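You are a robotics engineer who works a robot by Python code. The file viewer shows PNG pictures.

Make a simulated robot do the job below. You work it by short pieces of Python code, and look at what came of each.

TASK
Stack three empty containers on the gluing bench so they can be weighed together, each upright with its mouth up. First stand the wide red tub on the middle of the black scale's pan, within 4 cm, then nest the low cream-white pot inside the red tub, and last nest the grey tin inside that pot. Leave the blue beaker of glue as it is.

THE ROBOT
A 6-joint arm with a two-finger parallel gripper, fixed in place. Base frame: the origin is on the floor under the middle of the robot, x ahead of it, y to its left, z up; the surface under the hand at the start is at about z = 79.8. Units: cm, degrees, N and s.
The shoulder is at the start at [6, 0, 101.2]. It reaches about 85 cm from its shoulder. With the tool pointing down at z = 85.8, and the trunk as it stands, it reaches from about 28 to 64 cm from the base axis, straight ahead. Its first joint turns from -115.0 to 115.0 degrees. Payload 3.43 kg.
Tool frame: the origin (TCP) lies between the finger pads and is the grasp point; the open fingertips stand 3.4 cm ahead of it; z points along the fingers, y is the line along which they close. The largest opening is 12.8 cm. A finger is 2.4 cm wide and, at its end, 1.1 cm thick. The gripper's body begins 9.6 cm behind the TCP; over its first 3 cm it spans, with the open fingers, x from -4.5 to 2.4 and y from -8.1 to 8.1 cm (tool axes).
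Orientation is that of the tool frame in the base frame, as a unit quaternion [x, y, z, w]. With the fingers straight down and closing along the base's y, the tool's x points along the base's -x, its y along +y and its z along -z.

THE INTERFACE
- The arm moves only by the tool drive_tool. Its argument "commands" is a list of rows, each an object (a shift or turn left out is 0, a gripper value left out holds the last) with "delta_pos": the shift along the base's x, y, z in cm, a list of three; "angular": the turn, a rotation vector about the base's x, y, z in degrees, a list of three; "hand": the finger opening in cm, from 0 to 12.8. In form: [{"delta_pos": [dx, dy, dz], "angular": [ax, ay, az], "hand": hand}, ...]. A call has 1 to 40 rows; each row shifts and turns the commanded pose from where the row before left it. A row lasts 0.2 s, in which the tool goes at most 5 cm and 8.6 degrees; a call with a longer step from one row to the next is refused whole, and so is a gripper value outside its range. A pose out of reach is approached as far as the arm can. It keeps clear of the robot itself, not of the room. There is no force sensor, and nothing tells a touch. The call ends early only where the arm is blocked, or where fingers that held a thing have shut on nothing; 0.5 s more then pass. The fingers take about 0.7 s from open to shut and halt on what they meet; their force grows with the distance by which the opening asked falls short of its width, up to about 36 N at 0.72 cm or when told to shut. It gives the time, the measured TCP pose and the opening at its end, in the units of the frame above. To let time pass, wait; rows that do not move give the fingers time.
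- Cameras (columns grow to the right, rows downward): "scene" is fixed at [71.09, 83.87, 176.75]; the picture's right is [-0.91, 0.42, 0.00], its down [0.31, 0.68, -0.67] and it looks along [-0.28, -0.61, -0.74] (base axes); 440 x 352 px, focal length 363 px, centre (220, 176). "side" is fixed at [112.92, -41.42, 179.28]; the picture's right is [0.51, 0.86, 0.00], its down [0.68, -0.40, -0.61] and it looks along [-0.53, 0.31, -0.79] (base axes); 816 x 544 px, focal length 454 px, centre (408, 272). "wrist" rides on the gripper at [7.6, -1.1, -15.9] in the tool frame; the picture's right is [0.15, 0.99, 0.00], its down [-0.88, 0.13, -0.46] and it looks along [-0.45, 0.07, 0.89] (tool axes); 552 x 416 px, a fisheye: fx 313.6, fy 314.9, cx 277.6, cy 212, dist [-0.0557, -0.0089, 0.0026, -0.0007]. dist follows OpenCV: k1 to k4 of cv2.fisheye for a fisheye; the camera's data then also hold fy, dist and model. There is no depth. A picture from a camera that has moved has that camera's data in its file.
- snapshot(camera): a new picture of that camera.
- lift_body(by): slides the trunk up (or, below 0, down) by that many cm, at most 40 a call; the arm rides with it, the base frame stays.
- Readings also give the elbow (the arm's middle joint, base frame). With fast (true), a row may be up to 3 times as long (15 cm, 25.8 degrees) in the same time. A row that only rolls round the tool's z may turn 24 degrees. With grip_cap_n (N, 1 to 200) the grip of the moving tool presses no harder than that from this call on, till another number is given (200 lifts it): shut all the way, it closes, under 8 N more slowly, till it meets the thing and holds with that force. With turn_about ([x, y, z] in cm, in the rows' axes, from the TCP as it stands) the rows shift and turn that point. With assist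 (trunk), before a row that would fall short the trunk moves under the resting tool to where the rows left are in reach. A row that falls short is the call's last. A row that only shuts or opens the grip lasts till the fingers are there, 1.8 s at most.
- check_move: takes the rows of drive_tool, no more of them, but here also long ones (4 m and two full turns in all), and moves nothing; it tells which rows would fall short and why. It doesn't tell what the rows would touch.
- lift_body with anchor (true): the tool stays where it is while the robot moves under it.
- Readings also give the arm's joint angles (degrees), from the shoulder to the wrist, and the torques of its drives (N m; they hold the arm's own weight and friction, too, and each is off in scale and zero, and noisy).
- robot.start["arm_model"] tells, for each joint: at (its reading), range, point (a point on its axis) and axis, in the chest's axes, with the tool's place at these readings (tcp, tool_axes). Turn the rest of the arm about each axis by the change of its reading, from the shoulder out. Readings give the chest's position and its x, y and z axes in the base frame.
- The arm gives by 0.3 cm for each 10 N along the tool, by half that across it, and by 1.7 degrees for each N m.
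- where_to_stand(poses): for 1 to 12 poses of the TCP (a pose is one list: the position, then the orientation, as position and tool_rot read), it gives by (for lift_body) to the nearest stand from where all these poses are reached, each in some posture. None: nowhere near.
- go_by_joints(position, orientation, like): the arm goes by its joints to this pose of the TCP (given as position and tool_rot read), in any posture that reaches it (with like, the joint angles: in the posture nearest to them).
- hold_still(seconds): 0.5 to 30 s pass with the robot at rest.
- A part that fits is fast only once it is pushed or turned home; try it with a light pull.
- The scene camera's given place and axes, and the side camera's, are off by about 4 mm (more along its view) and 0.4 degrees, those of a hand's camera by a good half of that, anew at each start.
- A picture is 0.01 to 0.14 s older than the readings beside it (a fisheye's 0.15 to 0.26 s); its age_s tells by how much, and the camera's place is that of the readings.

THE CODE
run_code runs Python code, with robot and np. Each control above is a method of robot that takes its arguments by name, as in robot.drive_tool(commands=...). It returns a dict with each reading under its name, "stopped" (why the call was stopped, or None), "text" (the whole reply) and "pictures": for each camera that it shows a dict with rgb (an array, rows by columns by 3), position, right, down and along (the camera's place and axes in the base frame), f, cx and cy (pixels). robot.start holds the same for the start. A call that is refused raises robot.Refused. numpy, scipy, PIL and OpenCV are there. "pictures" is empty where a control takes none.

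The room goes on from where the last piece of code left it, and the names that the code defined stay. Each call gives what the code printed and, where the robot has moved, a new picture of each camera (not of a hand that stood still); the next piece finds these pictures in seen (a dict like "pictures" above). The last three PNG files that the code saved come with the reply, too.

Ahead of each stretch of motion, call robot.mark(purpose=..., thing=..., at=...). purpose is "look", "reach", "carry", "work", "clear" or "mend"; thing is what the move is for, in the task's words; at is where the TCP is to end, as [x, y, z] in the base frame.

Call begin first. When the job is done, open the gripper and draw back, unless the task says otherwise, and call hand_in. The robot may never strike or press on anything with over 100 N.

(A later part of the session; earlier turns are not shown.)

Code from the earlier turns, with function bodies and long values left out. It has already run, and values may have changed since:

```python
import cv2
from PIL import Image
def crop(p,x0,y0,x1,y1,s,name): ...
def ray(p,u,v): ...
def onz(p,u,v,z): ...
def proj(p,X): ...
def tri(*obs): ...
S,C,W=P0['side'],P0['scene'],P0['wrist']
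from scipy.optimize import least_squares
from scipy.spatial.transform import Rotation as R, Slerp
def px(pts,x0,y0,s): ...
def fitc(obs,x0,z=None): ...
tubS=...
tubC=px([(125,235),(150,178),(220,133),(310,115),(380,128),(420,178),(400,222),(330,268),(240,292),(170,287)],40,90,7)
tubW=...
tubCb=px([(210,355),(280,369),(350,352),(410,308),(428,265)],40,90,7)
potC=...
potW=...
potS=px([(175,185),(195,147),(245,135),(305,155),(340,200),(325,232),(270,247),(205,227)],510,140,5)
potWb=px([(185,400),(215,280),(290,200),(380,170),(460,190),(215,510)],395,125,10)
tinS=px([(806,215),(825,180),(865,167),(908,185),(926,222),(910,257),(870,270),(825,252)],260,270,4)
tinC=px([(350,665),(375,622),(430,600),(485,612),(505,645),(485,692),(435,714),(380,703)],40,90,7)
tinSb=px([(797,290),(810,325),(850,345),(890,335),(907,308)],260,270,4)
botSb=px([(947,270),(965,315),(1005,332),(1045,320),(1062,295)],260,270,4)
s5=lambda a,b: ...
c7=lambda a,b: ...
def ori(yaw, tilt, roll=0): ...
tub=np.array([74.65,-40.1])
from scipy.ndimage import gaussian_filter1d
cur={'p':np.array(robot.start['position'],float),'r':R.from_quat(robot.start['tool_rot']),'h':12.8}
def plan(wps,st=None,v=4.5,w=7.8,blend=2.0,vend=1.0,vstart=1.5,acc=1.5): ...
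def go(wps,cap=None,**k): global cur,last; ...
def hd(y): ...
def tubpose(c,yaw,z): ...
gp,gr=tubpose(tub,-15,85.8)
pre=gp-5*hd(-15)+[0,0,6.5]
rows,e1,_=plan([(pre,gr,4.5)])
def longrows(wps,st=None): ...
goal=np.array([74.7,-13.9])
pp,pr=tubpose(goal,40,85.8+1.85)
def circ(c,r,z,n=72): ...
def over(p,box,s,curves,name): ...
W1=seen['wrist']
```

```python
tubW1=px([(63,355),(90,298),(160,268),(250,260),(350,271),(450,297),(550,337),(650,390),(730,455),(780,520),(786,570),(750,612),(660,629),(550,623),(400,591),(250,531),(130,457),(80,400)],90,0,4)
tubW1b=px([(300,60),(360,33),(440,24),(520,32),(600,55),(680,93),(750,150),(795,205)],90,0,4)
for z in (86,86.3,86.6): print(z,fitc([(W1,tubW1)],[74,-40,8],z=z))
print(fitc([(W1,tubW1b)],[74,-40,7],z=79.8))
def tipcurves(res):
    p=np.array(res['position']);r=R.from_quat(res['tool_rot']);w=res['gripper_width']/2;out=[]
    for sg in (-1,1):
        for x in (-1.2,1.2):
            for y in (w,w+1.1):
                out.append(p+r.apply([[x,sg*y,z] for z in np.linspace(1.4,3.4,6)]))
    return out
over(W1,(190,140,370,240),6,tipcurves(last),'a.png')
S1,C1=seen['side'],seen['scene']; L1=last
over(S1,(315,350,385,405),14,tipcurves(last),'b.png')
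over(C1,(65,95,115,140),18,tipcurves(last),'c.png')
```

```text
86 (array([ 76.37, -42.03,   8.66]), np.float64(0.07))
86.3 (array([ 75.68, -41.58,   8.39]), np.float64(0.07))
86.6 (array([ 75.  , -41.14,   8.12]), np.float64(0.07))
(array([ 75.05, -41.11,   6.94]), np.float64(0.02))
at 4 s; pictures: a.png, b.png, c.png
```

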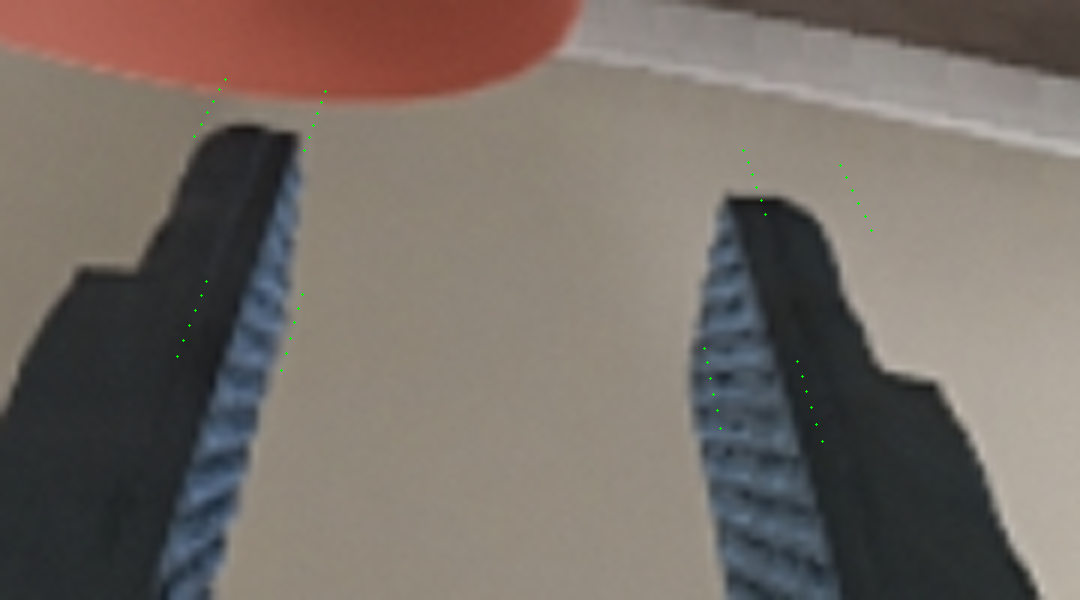

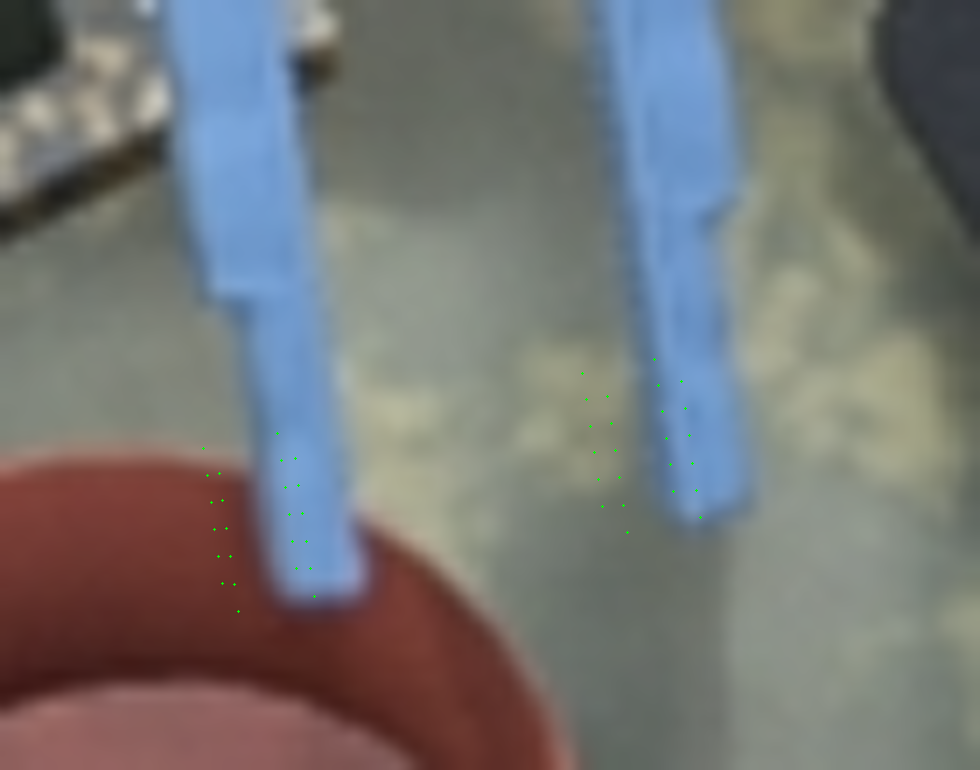

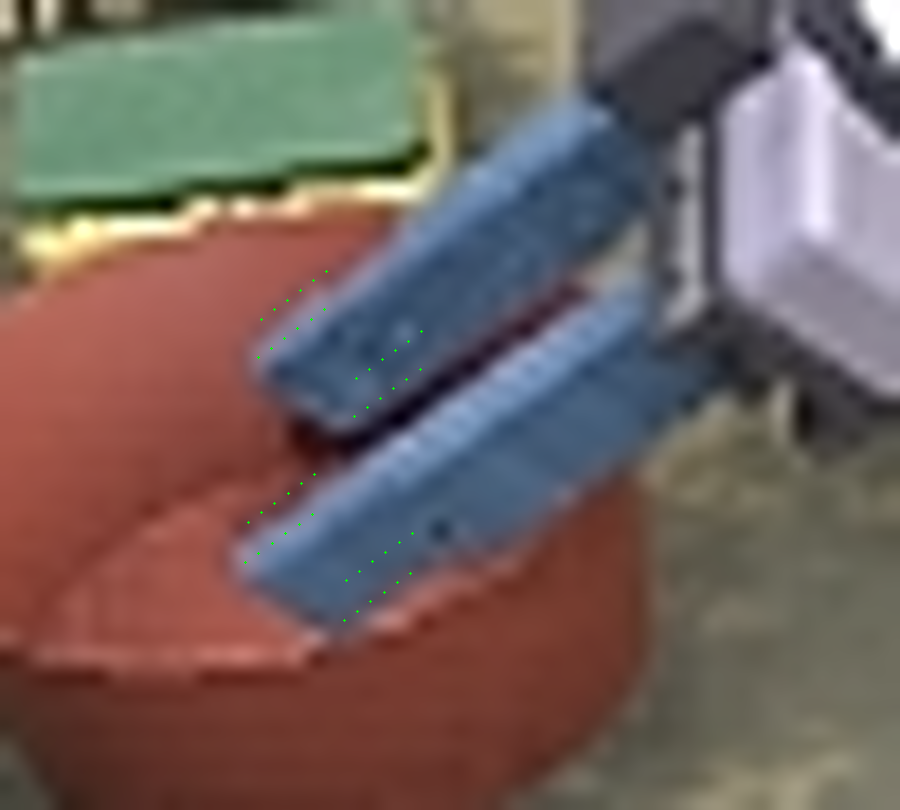

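```python
def adj(p,d):
    B=np.stack([p['right'],p['down'],p['along']],1)
    B2=B@R.from_rotvec(d[3:],degrees=True).as_matrix()
    q=dict(p); q['position']=p['position']+B@d[:3]; q['right'],q['down'],q['along']=B2.T; return q
def tipc(res,sg,x=0,y=0.5,z=3.35): return np.array(res['position'])+R.from_quat(res['tool_rot']).apply([x,sg*(res['gripper_width']/2+y),z])
L0=robot.start
known=[('S',S,tipc(L0,-1),(425+210/7,898/7),.7),('S',S,tipc(L0,1),(425+540/7,776/7),.7),('C',C,tipc(L0,-1),(195+168/6,718/6),.7),('C',C,tipc(L0,1),(195+320/6,920/6),.7),
('S',S,tipc(L1,-1),(315+322/14,590/14),.7),('S',S,tipc(L1,1),(315+712/14,508/14),.7),('C',C,tipc(L1,-1),(65+297/18,95+388/18),.7),('C',C,tipc(L1,1),(65+285/18,95+592/18),.7),
('W',W1,tipc(L1,-1,1.2,0),(190+299/6,140+132/6),(1.5,5)),('W',W1,tipc(L1,1,1.2,0),(190+726/6,140+196/6),(1.5,5))]
pts=[[('S',S,(260+518/4,270+325/4)),('C',C,(40+528/7,90+460/7)),('W',W1,(500,59.5))],
     [('S',S,(260+742/4,270+494/4)),('C',C,(40+247/7,90+623/7)),('W',W1,(482,165))]]
circs={'tub':([('S',S,tubS),('C',C,tubC),('W',W,tubW),('W',W1,tubW1)],[('C',C,tubCb),('W',W1,tubW1b)],[74.5,-41,7.9,86.4,7]),
'pot':([('S',S,potS),('C',C,potC),('W',W,potW)],[('W',W,potWb)],[43.3,54.3,5,85.8,4.4]),
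'tin':([('S',S,tinS),('C',C,tinC)],[('S',S,tinSb)],[74,-.8,3.4,89.3,3.4])}
def bundle():
    names=list(circs)
    def res(x):
        D={'S':x[0:6],'C':x[6:12],'W':x[12:18]}; zt=x[18]
        r=list(x[0:12]/0.4)+list(x[12:18]/0.25)+[(zt-79.8)/0.15]
        for k,p,X,uv,sg in known: r+=list((proj(adj(p,D[k]),X)[0]-uv)/np.array(sg))
        i=19
        for ob in pts:
            for k,p,uv in ob: r+=list((proj(adj(p,D[k]),x[i:i+3])[0]-uv)/(1.2 if k=='W' else 0.6))
            i+=3
        for n in names:
            cx,cy,rr,zr,rb=x[i:i+5];i+=5
            for obs,rad,z in ((circs[n][0],rr,zr),(circs[n][1],rb,zt)):
                for k,p,uvs in obs:
                    c=proj(adj(p,D[k]),circ((cx,cy),rad,z,240))
                    for uv in uvs:
                        j=np.argmin(np.linalg.norm((c[:-1]+c[1:])/2-uv,axis=1));t=c[j+1]-c[j];t/=np.linalg.norm(t);e=uv-c[j]
                        r.append((t[0]*e[1]-t[1]*e[0])/(1.0 if k=='W' else 0.7))
        return np.array(r)
    x0=np.r_[np.zeros(18),79.8,66.4,-19.5,81.7,82,-14,81.7,np.concatenate([circs[n][2] for n in names])]
    o=least_squares(res,x0); x=o.x
    print('rms',np.std(o.fun).round(2),'S',x[:6].round(2),'C',x[6:12].round(2),'W',x[12:18].round(2),'zt',x[18].round(2),'pts',x[19:25].round(2))
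    out={n:x[25+5*i:30+5*i] for i,n in enumerate(names)}
    for n in names: print(n,out[n].round(2))
    return {'S':x[0:6],'C':x[6:12],'W':x[12:18]},out
D,O=bundle()
Sa=adj(S,D['S'])
for a in [(460,318),(695,195),(880,448),(630,603)]: print(onz(Sa,*px([a],260,270,4)[0],81.65).round(1))
print('bottle',fitc([(Sa,botSb)],[78,8,3],z=79.8))
```

```text
rms 27.6 S [ -9.86  57.54  76.29  40.35  21.45 -16.21] C [  5.27  -5.97   8.86  -0.63  -2.89 -11.41] W [-2.98 -1.23 -5.91 -0.21  7.03 -0.11] zt 79.45 pts [ 71.68 -12.82  68.02  82.24 -12.29  69.05]
tub [ 87.13 -49.34  14.1   78.22  25.63]
pot [ 37.61  51.73   4.83 102.8    9.56]
tin [72.92 -3.45  6.12 73.39 39.09]
[102.5 -44.9  81.6]
[100.6 -41.8  81.6]
[103.2 -43.2  81.6]
[104.1 -45.5  81.6]
bottle (array([-28318.46, -10227.01,  30188.87]), np.float64(0.42))
at 4 s; pictures: none, as the robot has not moved
```

```python
known[4]=('S',S,tipc(L1,-1),(315+322/14,350+590/14),.7);known[5]=('S',S,tipc(L1,1),(315+712/14,350+508/14),.7)
D,O=bundle()
Sa=adj(S,D['S'])
for a in [(460,318),(695,195),(880,448),(630,603)]: print(onz(Sa,*px([a],260,270,4)[0],81.65).round(1))
print('bottle',fitc([(Sa,botSb)],[78,8,3],z=79.8))
```

```text
rms 0.49 S [-0.23  0.01  0.14 -0.02 -0.3   0.19] C [-0.42 -0.14  0.21  0.25  0.18 -0.18] W [ 0.24 -0.24 -0.25  0.08 -0.07 -0.16] zt 79.84 pts [ 66.16 -19.7   82.02  81.65 -14.06  81.72]
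tub [ 74.33 -40.71   7.95  86.49   6.78]
pot [42.93 54.37  5.01 85.51  4.55]
tin [73.81 -0.76  3.42 89.25  3.35]
[ 63.7 -22.4  81.6]
[63.7 -5.6 81.6]
[83.3 -5.7 81.7]
[ 83.6 -22.6  81.6]
bottle (array([77.76,  8.07,  3.53]), np.float64(0.05))
at 4 s; pictures: none, as the robot has not moved
```

```python
tub=np.array([74.35,-40.75])
def tubpose(c,yaw,z):
    return np.r_[c,z]+7.45*hd(yaw+90)-0.3*hd(yaw),ori(yaw,55,-9)
gp,gr=tubpose(tub,-15,86.0)
rows,_,_=plan([(gp,gr,3.5)],v=2.5,vstart=1,vend=0.7)
print(robot.check_move(commands=rows)['text'])
robot.mark(purpose='reach',thing='wide red tub',at=gp.tolist())
go([(gp,gr,3.5)],v=2.5,vstart=1,vend=0.7)
def grip(h,cap=None):
    global last
    kw={} if cap is None else {'grip_cap_n':cap}
    last=robot.drive_tool(commands=[{'hand':h}],**kw); cur['h']=h; print(last['text'])
if last['stopped'] is None and np.linalg.norm(np.array(last['position'])-gp)<0.5: grip(0)
```

```text
every row is in reach
5 rows; clock: 5.7
position: [75.79, -33.72, 86.28]
tool_rot: [0.079, 0.882, -0.129, 0.447]
gripper_width: 3.45
joint angles: [27.4, 64.0, 0.0, 52.7, 33.1, 9.4, -47.2]
joint torques: [0.42, -19.92, -0.83, -7.09, 0.31, -0.9, -0.11]
elbow: [31.28, -12.83, 111.12]
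joints allow a turn about the tool's z of: [220.0, -130.0]
trunk travel left (down, up): [-69.2, 29.8]
chest position: [0.03, 0.02, 101.24]
chest axes: [[1.0, 0.0, 0.0], [0.0, 1.0, 0.0], [0.0, 0.0, 1.0]]
err [-0.2  -0.24  0.28] [-0.01  0.07  0.06]
clock: 6.5
position: [75.8, -33.72, 86.28]
tool_rot: [0.079, 0.882, -0.128, 0.447]
gripper_width: 0.83
joint angles: [27.4, 64.1, 0.0, 52.7, 33.2, 9.5, -47.2]
joint torques: [0.24, -19.17, -0.43, -7.89, 0.24, -0.77, -0.07]
elbow: [31.28, -12.83, 111.12]
joints allow a turn about the tool's z of: [220.0, -130.0]
trunk travel left (down, up): [-69.2, 29.8]
chest position: [0.03, 0.02, 101.24]
chest axes: [[1.0, 0.0, 0.0], [0.0, 1.0, 0.0], [0.0, 0.0, 1.0]]
at 7 s; pictures: scene, wrist, side
```

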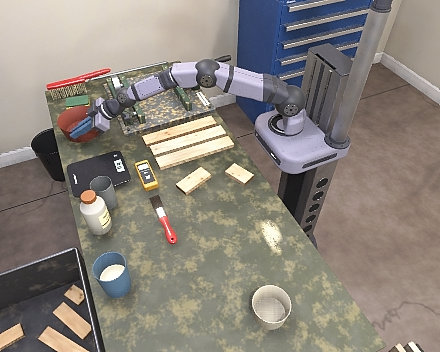

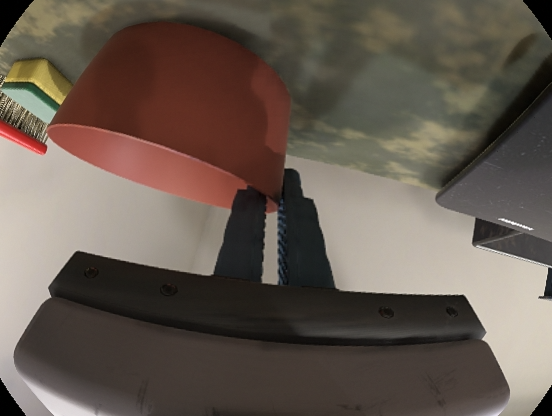

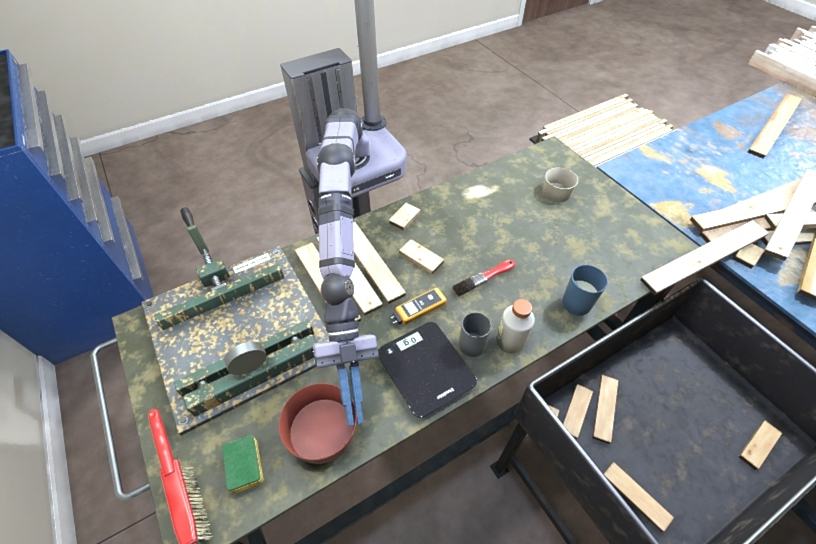

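```python
W2=seen['wrist'];L2=last
cur['p']=cur['p']+[-0.2,-0.13,0.15]
gp2=cur['p'].copy()
goal=np.array([74.2,-14.3])
pp,pr=tubpose(goal,40,gp2[2]+1.9)
wps=[(gp2+[-0.3,0.5,5.5],ori(-11,55,-9),0),(pp+[0.3,-2,3.8],ori(37,55,-9),0),(pp+[0,0,1.8],pr,0)]
rows,_,poses=plan(wps,v=3.5,w=6.5,blend=1.5,vstart=1,vend=0.8)
t=robot.check_move(commands=rows)['text'];print(t)
for p,r in poses: print(p.round(1))
if t.startswith('every'):
    robot.mark(purpose='carry',thing='wide red tub',at=pp.tolist())
    go(wps,v=3.5,w=6.5,blend=1.5,vstart=1,vend=0.8)
```

```text
every row is in reach
[ 75.7 -33.5  87.1]
[ 75.6 -33.3  89.3]
[ 75.2 -32.1  91.4]
[ 74.5 -29.5  91.7]
[ 73.8 -26.7  91.7]
[ 73.  -23.9  91.7]
[ 72.3 -21.1  91.8]
[ 71.5 -18.3  91.8]
[ 70.8 -15.5  91.8]
[ 70.  -12.8  91.8]
[ 69.5 -10.6  91.3]
[69.3 -9.3 90.3]
[69.2 -8.8 89.9]
13 rows; clock: 9.5
position: [69.22, -8.59, 90.01]
tool_rot: [-0.337, 0.819, 0.094, 0.456]
gripper_width: 0.82
joint angles: [23.7, 46.0, 0.0, 80.2, 74.1, 46.4, -120.2]
joint torques: [0.99, -16.59, -0.53, -7.35, 0.86, 0.39, 0.04]
elbow: [27.86, -9.67, 119.49]
joints allow a turn about the tool's z of: [290.0, -50.0]
trunk travel left (down, up): [-69.2, 29.8]
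chest position: [0.04, 0.03, 101.24]
chest axes: [[1.0, 0.0, -0.0002], [0.0, 1.0, -0.0001], [0.0002, 0.0001, 1.0]]
err [0.04 0.2  0.16] [0.14 0.13 0.14]
at 9 s; pictures: scene, wrist, side
```

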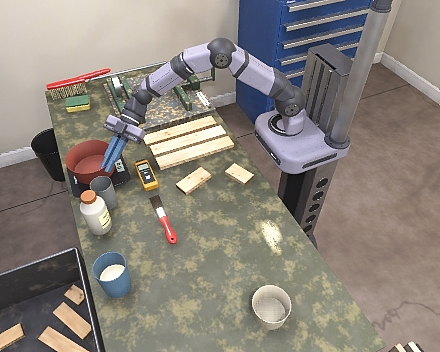

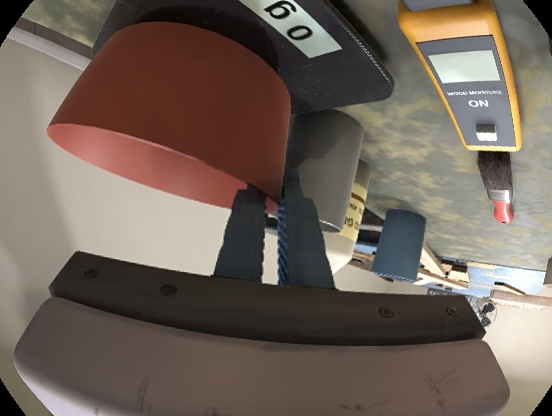

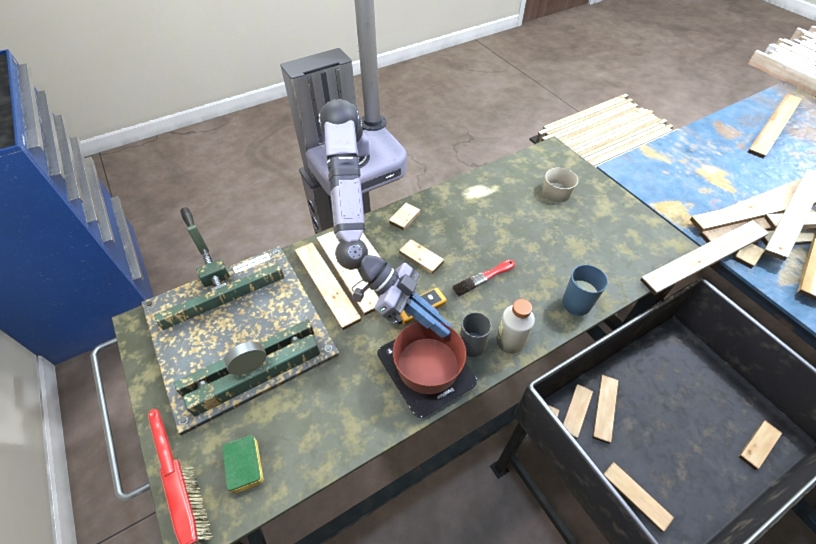

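```python
W3,S3,C3=seen['wrist'],seen['side'],seen['scene'];L3=last
crop(W3,30,0,420,260,3,'a.png')
crop(S3,370,300,500,425,8,'b.png')
crop(S,385,322,435,362,20,'c.png')
```

```text
at 9 s; pictures: a.png, b.png, c.png
```

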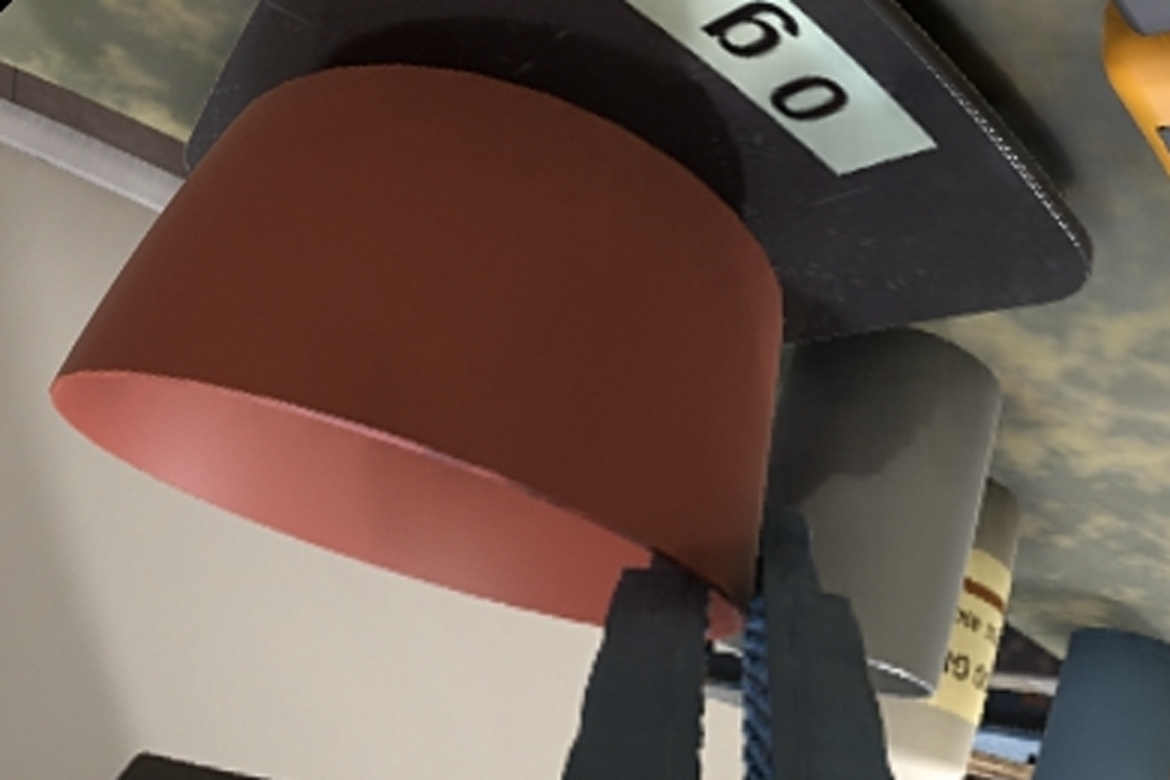

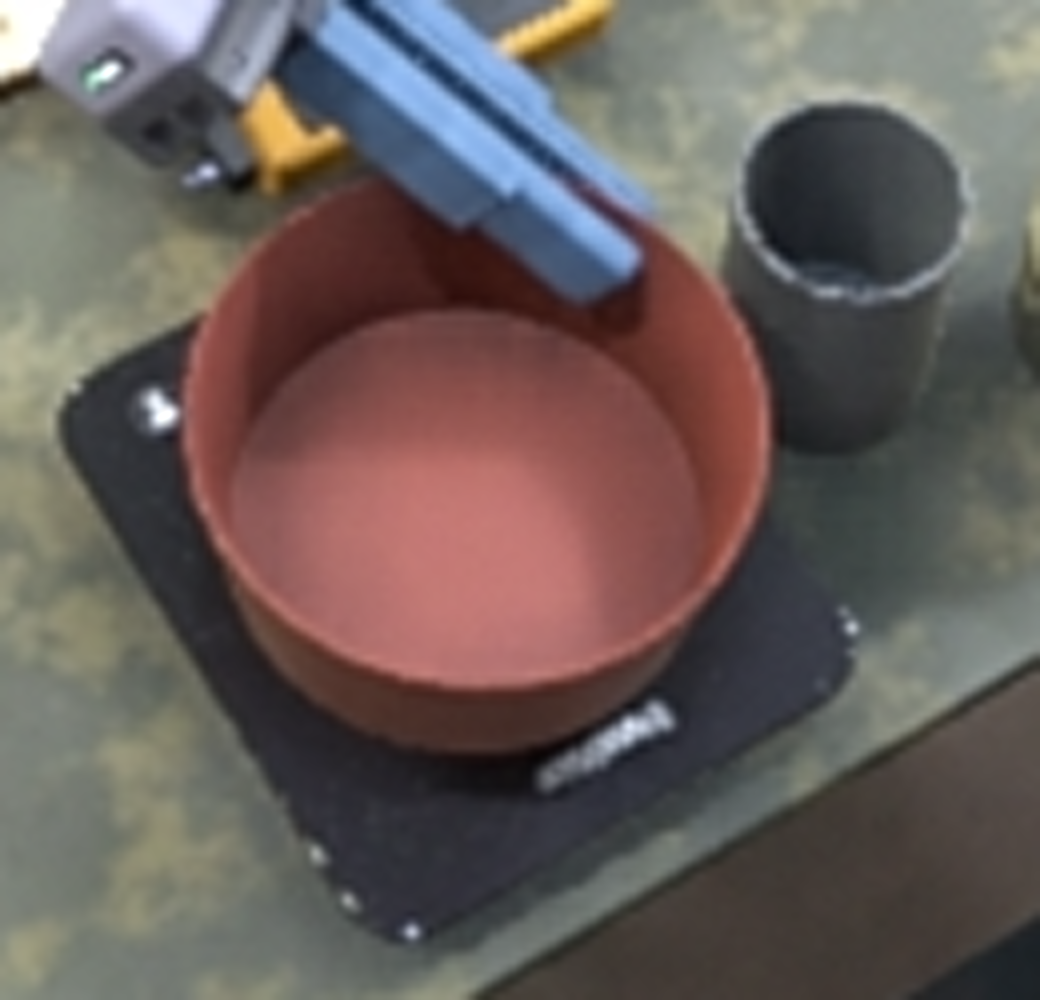

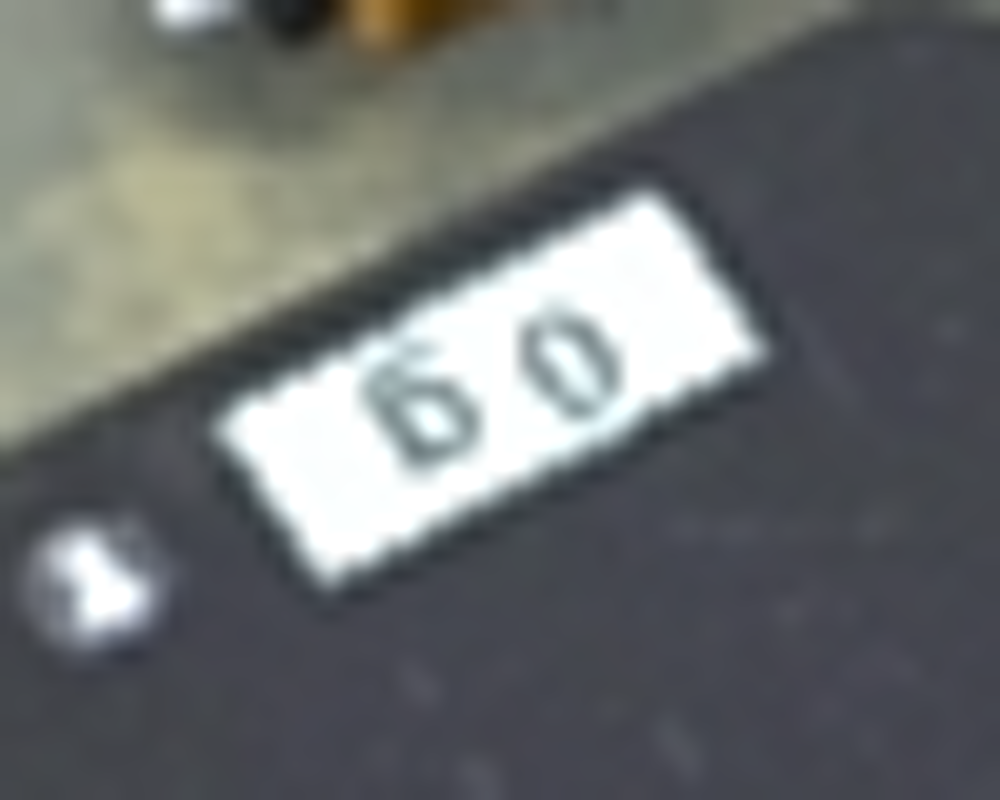

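```python
W3a=adj(W3,D['W']);Ca=adj(C,D['C'])
for a,b in [((650,185),(937,147)),((768,355),(838,176)),((570,365),(810,99))]:
    print(tri((Sa,385+a[0]/20,322+a[1]/20),(W3a,30+b[0]/3,b[1]/3)))
rimW=px([(51,390),(75,372),(130,371),(220,388),(320,415),(430,452),(540,497),(640,546),(80,428),(160,478),(280,530),(400,570),(520,604),(590,620),(725,638)],30,0,3)
baseW=px([(270,90),(330,69),(400,64),(480,74),(560,100),(640,138),(710,190),(765,250)],30,0,3)
rimS=px([(183,420),(205,330),(270,235),(360,183),(700,265),(755,350),(773,430),(750,530),(670,635),(570,682),(480,692),(370,670),(280,615),(210,520)],370,300,8)
def fitpose(rims,bases,rr,rb,h,x0):
    def res(x):
        rot=R.from_rotvec([x[3],x[4],0],degrees=True);r=[]
        for obs,rad,z in ((rims,rr,h),(bases,rb,0)):
            X=x[:3]+rot.apply(circ((0,0),rad,z,240))
            for p,uvs in obs:
                c=proj(p,X)
                for uv in uvs:
                    j=np.argmin(np.linalg.norm((c[:-1]+c[1:])/2-uv,axis=1));t=c[j+1]-c[j];t/=np.linalg.norm(t);e=uv-c[j]
                    r.append(t[0]*e[1]-t[1]*e[0])
        return r
    o=least_squares(res,np.r_[x0,0,0]);return o.x.round(2),np.std(o.fun).round(2)
print(fitpose([(W3a,rimW),(Sa,rimS)],[(W3a,baseW)],7.95,6.8,6.65,[74.2,-14.3,83.5]))
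print(fitpose([(W3a,rimW)],[(W3a,baseW)],7.95,6.8,6.65,[74.2,-14.3,83.5]))
```

```text
(array([ 64.83, -11.2 ,  81.93]), [np.float64(0.09), np.float64(0.09)])
(array([ 67.4 , -11.04,  81.64]), [np.float64(0.01), np.float64(0.01)])
(array([ 66.3 , -13.14,  81.73]), [np.float64(0.05), np.float64(0.05)])
(array([ 74.79, -14.11,  83.32,  -0.83,   0.37]), np.float64(0.77))
(array([ 74.89, -14.1 ,  83.28,  -0.84,   0.41]), np.float64(0.53))
at 9 s; pictures: none, as the robot has not moved
```

```python
pp=cur['p']+[-0.5,-0.3,-1.85]
robot.mark(purpose='carry',thing='wide red tub',at=pp.tolist())
go([(pp,pr,0)],v=1.0,vstart=0.8,vend=0.4)
```

```text
3 rows; clock: 10.3
position: [68.62, -9.03, 88.11]
tool_rot: [-0.337, 0.819, 0.094, 0.456]
gripper_width: 0.82
joint angles: [24.4, 47.3, 0.0, 81.8, 76.6, 46.2, -124.4]
joint torques: [0.25, -16.95, -0.51, -6.52, 0.88, 0.38, -0.04]
elbow: [28.04, -10.1, 118.33]
joints allow a turn about the tool's z of: [290.0, -40.0]
trunk travel left (down, up): [-69.2, 29.8]
chest position: [0.03, 0.02, 101.24]
chest axes: [[1.0, 0.0, 0.0], [0.0, 1.0, 0.0], [0.0, 0.0, 1.0]]
err [-0.06  0.06  0.11] [0.14 0.13 0.14]
at 10 s; pictures: scene, wrist, side
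```

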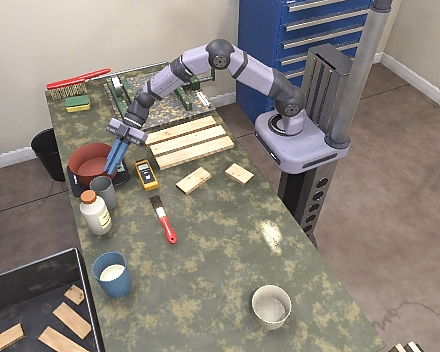

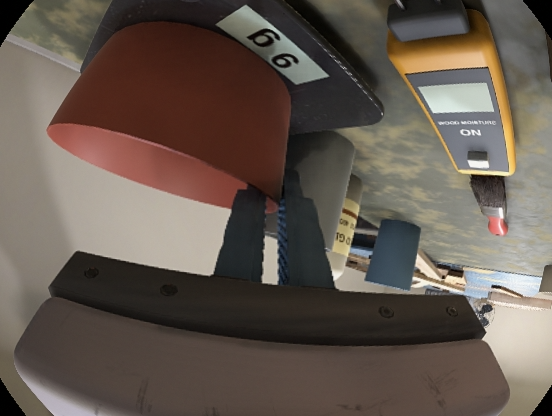

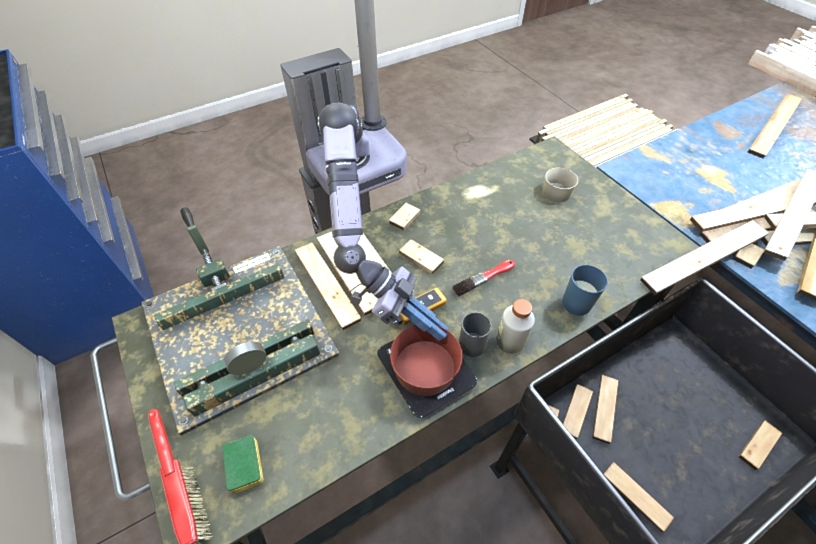

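```python
pot=np.array([42.95,54.35]); rpot=ori(56,35)
def tcp_for(c,r,zt): return np.array(c)-r.apply([0,0,zt])
gpot=tcp_for(np.r_[pot,85.6],rpot,1.2); prepot=gpot-rpot.apply([0,0,7.5])
back=cur['p']-4*hd(40)+[0,0,7]
wps=[(back,pr,2.8),([57,20,99],ori(45,42,-4),8),(prepot,rpot,12.8)]
st=dict(cur);st['h']=2.8
rows,_,poses=plan(wps,st=st,vstart=1.2)
t=robot.check_move(commands=rows)['text'];print(t,len(rows))
for p,r in poses[:6]: print(p.round(1))
if t.startswith('every'):
    robot.mark(purpose='clear',thing='wide red tub',at=back.tolist())
    grip(2.8)
    robot.mark(purpose='reach',thing='low cream-white pot',at=gpot.tolist())
    go(wps,vstart=1.2)
```

```text
every row is in reach 20
[68.2 -9.5 89. ]
[ 67.2 -10.3  91.3]
[ 65.7 -10.6  94.4]
[64.5 -7.4 95.5]
[63.3 -3.1 96.1]
[62.1  1.1 96.6]
clock: 10.9
position: [68.63, -9.04, 88.12]
tool_rot: [-0.337, 0.819, 0.094, 0.456]
gripper_width: 2.82
joint angles: [24.4, 47.3, 0.0, 81.8, 76.5, 46.2, -124.3]
joint torques: [0.33, -16.46, -0.54, -6.2, 0.86, 0.32, 0.0]
elbow: [28.04, -10.1, 118.33]
joints allow a turn about the tool's z of: [290.0, -40.0]
trunk travel left (down, up): [-69.2, 29.8]
chest position: [0.03, 0.02, 101.24]
chest axes: [[1.0, 0.0, 0.0], [0.0, 1.0, 0.0], [0.0, 0.0, 1.0]]
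20 rows; clock: 15.3
position: [40.18, 50.3, 92.86]
tool_rot: [-0.446, 0.843, 0.143, 0.265]
gripper_width: 12.68
joint angles: [-55.7, 30.7, 0.0, 88.3, 0.9, 25.8, -0.9]
joint torques: [0.87, -14.74, -0.67, -6.7, 0.21, -0.73, 0.02]
elbow: [16.4, 14.85, 124.79]
joints allow a turn about the tool's z of: [170.0, -170.0]
trunk travel left (down, up): [-69.2, 29.8]
chest position: [0.03, 0.03, 101.24]
chest axes: [[1.0, 0.0, 0.0], [0.0, 1.0, -0.0001], [0.0, 0.0001, 1.0]]
err [0.02 0.09 0.13] [ 0.19  0.2  -0.15]
at 15 s; pictures: scene, wrist, side
```

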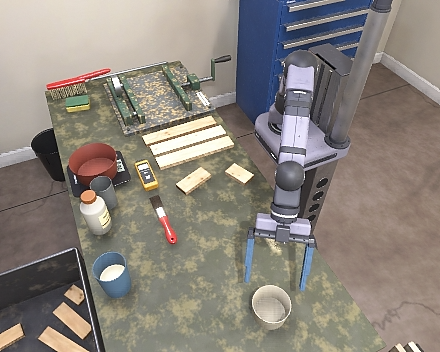

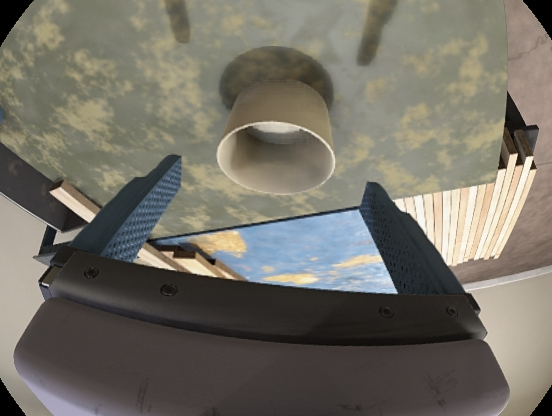

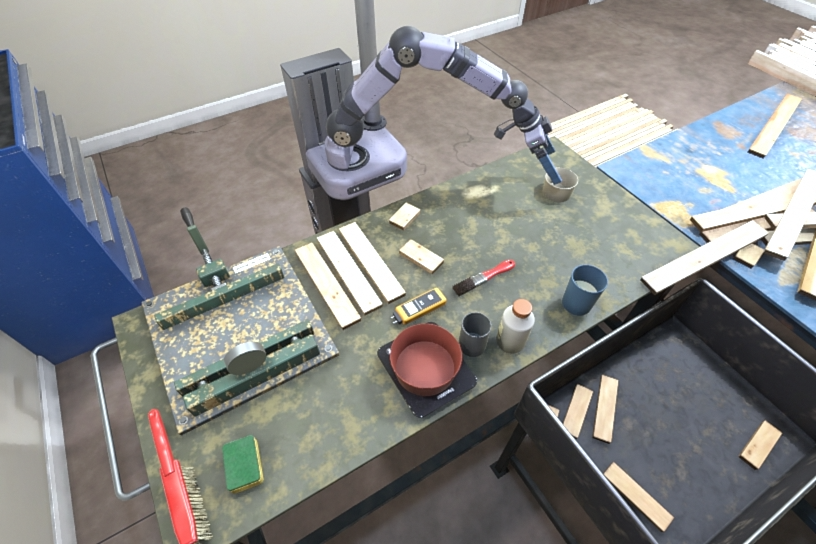

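```python
W4,S4,C4=seen['wrist'],seen['side'],seen['scene'];L4=last
W4a=adj(W4,D['W']);S4a=adj(S4,D['S']);C4a=adj(C4,D['C'])
over(W4a,(200,65,355,205),6,[circ(pot,5.01,85.55),circ(pot,4.55,79.84)],'a.png')
over(S4a,(370,300,500,425),8,[circ((74.2,-14.55),7.95,88.37),circ((74.2,-14.55),6.7,81.95),circ((73.81,-.76),3.42,89.25)],'b.png')
over(C4a,(55,130,140,220),10,[circ((74.2,-14.55),7.95,88.37),circ((74.2,-14.55),6.8,81.72),circ((73.81,-.76),3.42,89.25)],'c.png')
```

```text
at 15 s; pictures: a.png, b.png, c.png
```

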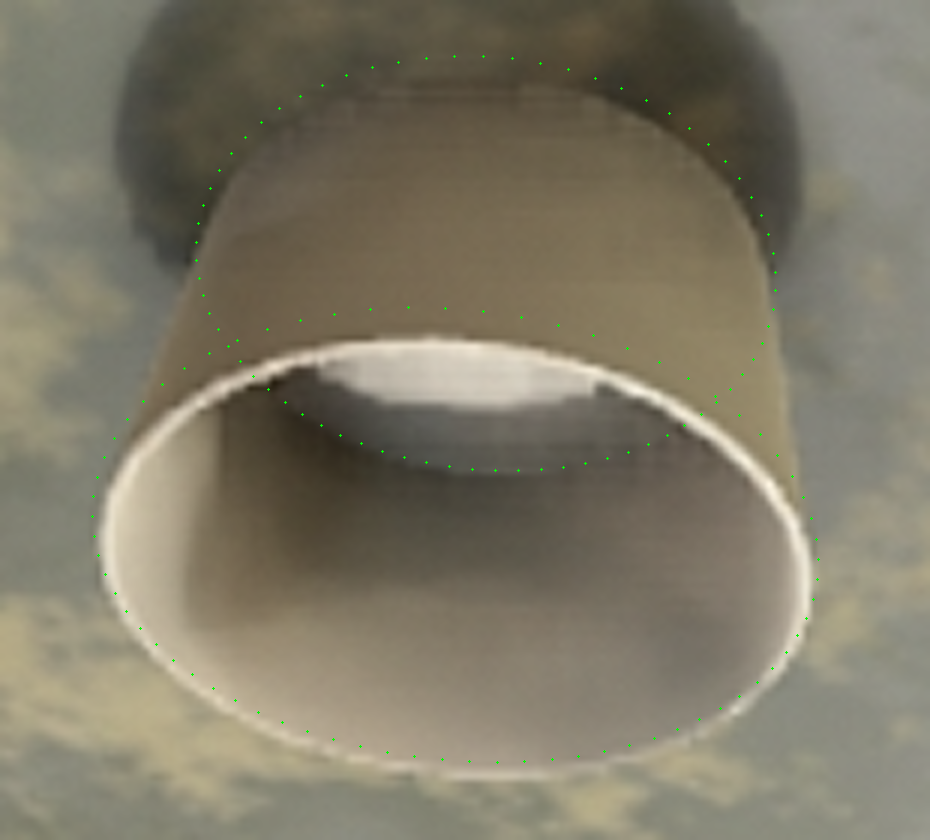

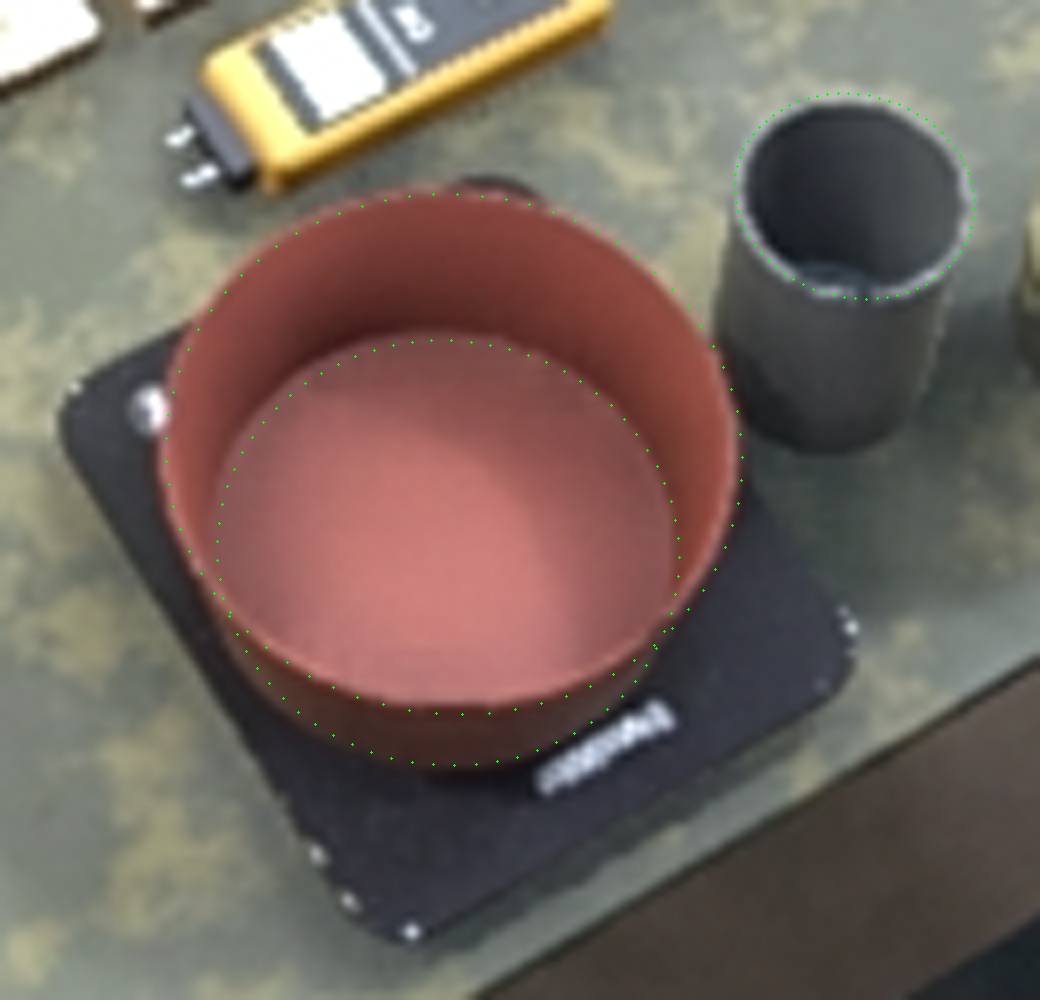

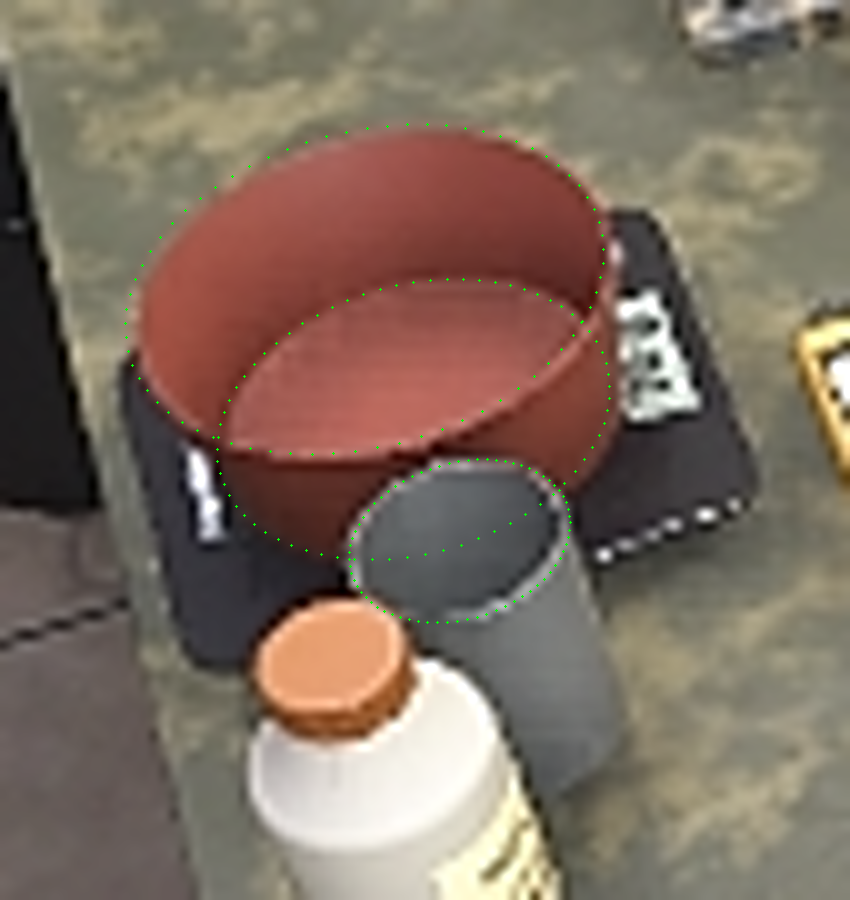

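```python
potW4=px([(99,540),(120,465),(190,397),(300,352),(430,336),(560,357),(680,403),(770,478),(812,570),(795,655),(730,720),(620,767),(500,781),(370,767),(240,723),(140,640)],200,65,6)
potW4b=px([(240,170),(300,118),(380,88),(470,80),(560,88),(650,122),(720,178),(758,235)],200,65,6)
circs['pot'][0].append(('W',W4,potW4));circs['pot'][1].append(('W',W4,potW4b))
circs['tin'][1].append(('W',W3,px([(920,331),(960,346),(990,372)],30,0,3)))
circs['tin'][0].append(('W',W3,px([(875,661),(910,673),(933,688),(900,697)],30,0,3)))
D,O=bundle()
```

```text
rms 0.52 S [-0.52  0.27  0.15  0.13 -0.14  0.19] C [-0.47 -0.03  0.09  0.28  0.25 -0.21] W [ 0.2  -0.3  -0.42 -0.07  0.09  0.  ] zt 79.8 pts [ 66.08 -19.6   81.96  81.6  -13.96  81.73]
tub [ 74.27 -40.68   7.97  86.45   6.81]
pot [42.99 54.59  5.   85.75  4.45]
tin [73.75 -0.72  3.43 89.06  3.37]
at 15 s; pictures: none, as the robot has not moved
```

```python
pot=np.array([43.0,54.55])
gpot=tcp_for(np.r_[pot,85.65],rpot,1.1)
robot.mark(purpose='reach',thing='low cream-white pot',at=gpot.tolist())
go([(gpot,rpot,12.8)],v=2.5,vstart=1,vend=0.7)
if last['stopped'] is None and np.linalg.norm(np.array(last['position'])-gpot)<0.5: grip(0,cap=20)
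```

```text
5 rows; clock: 16.8
position: [42.62, 54.05, 86.51]
tool_rot: [-0.446, 0.842, 0.145, 0.266]
gripper_width: 12.68
joint angles: [-55.6, 44.2, 0.0, 77.4, 1.4, 23.1, -1.3]
joint torques: [-0.02, -16.34, -0.38, -6.41, -0.01, -0.75, 0.04]
elbow: [19.0, 18.95, 119.73]
joints allow a turn about the tool's z of: [170.0, -170.0]
trunk travel left (down, up): [-69.2, 29.8]
chest position: [0.0, -0.01, 101.23]
chest axes: [[1.0, 0.0, 0.0004], [0.0, 1.0, 0.0003], [-0.0004, -0.0003, 1.0]]
err [-0.03  0.02 -0.04] [ 0.45  0.17 -0.06]
clock: 22.0
position: [42.63, 54.09, 86.49]
tool_rot: [-0.448, 0.842, 0.14, 0.265]
gripper_width: 0.03
joint angles: [-55.9, 44.4, 0.0, 77.0, 0.0, 23.7, 0.0]
joint torques: [0.88, -16.47, -0.25, -6.94, 0.13, -0.78, 0.04]
elbow: [19.1, 19.4, 119.81]
joints allow a turn about the tool's z of: [170.0, -170.0]
trunk travel left (down, up): [-69.2, 29.8]
chest position: [0.03, 0.02, 101.24]
chest axes: [[1.0, 0.0, 0.0], [0.0, 1.0, 0.0], [0.0, 0.0, 1.0]]
at 22 s; pictures: scene, wrist, side
```

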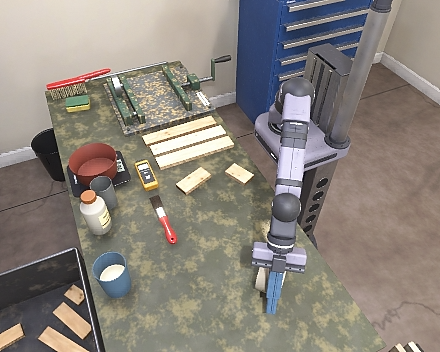

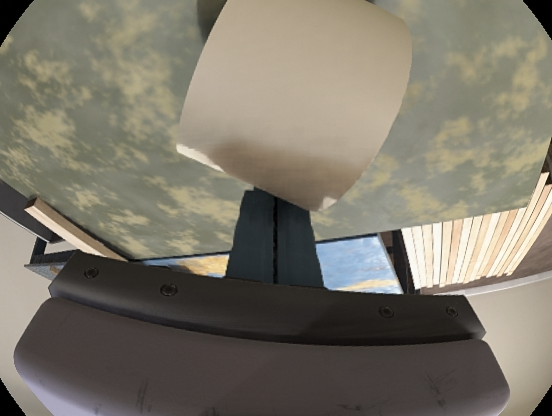

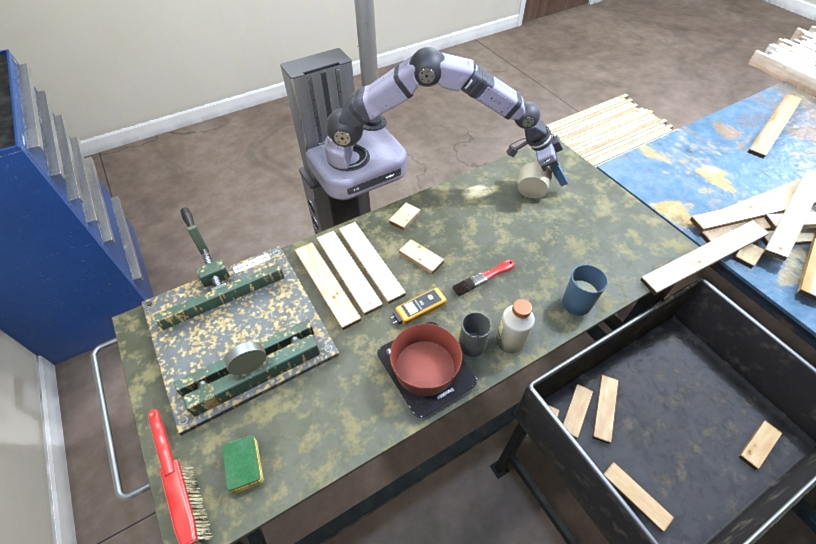

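```python
W5,S5,C5=seen['wrist'],seen['side'],seen['scene'];L5=last
crop(S5,495,120,595,215,10,'a.png')
crop(C5,235,230,320,325,10,'b.png')
crop(W5,150,0,440,250,4,'c.png')
```

```text
at 22 s; pictures: a.png, b.png, c.png
```

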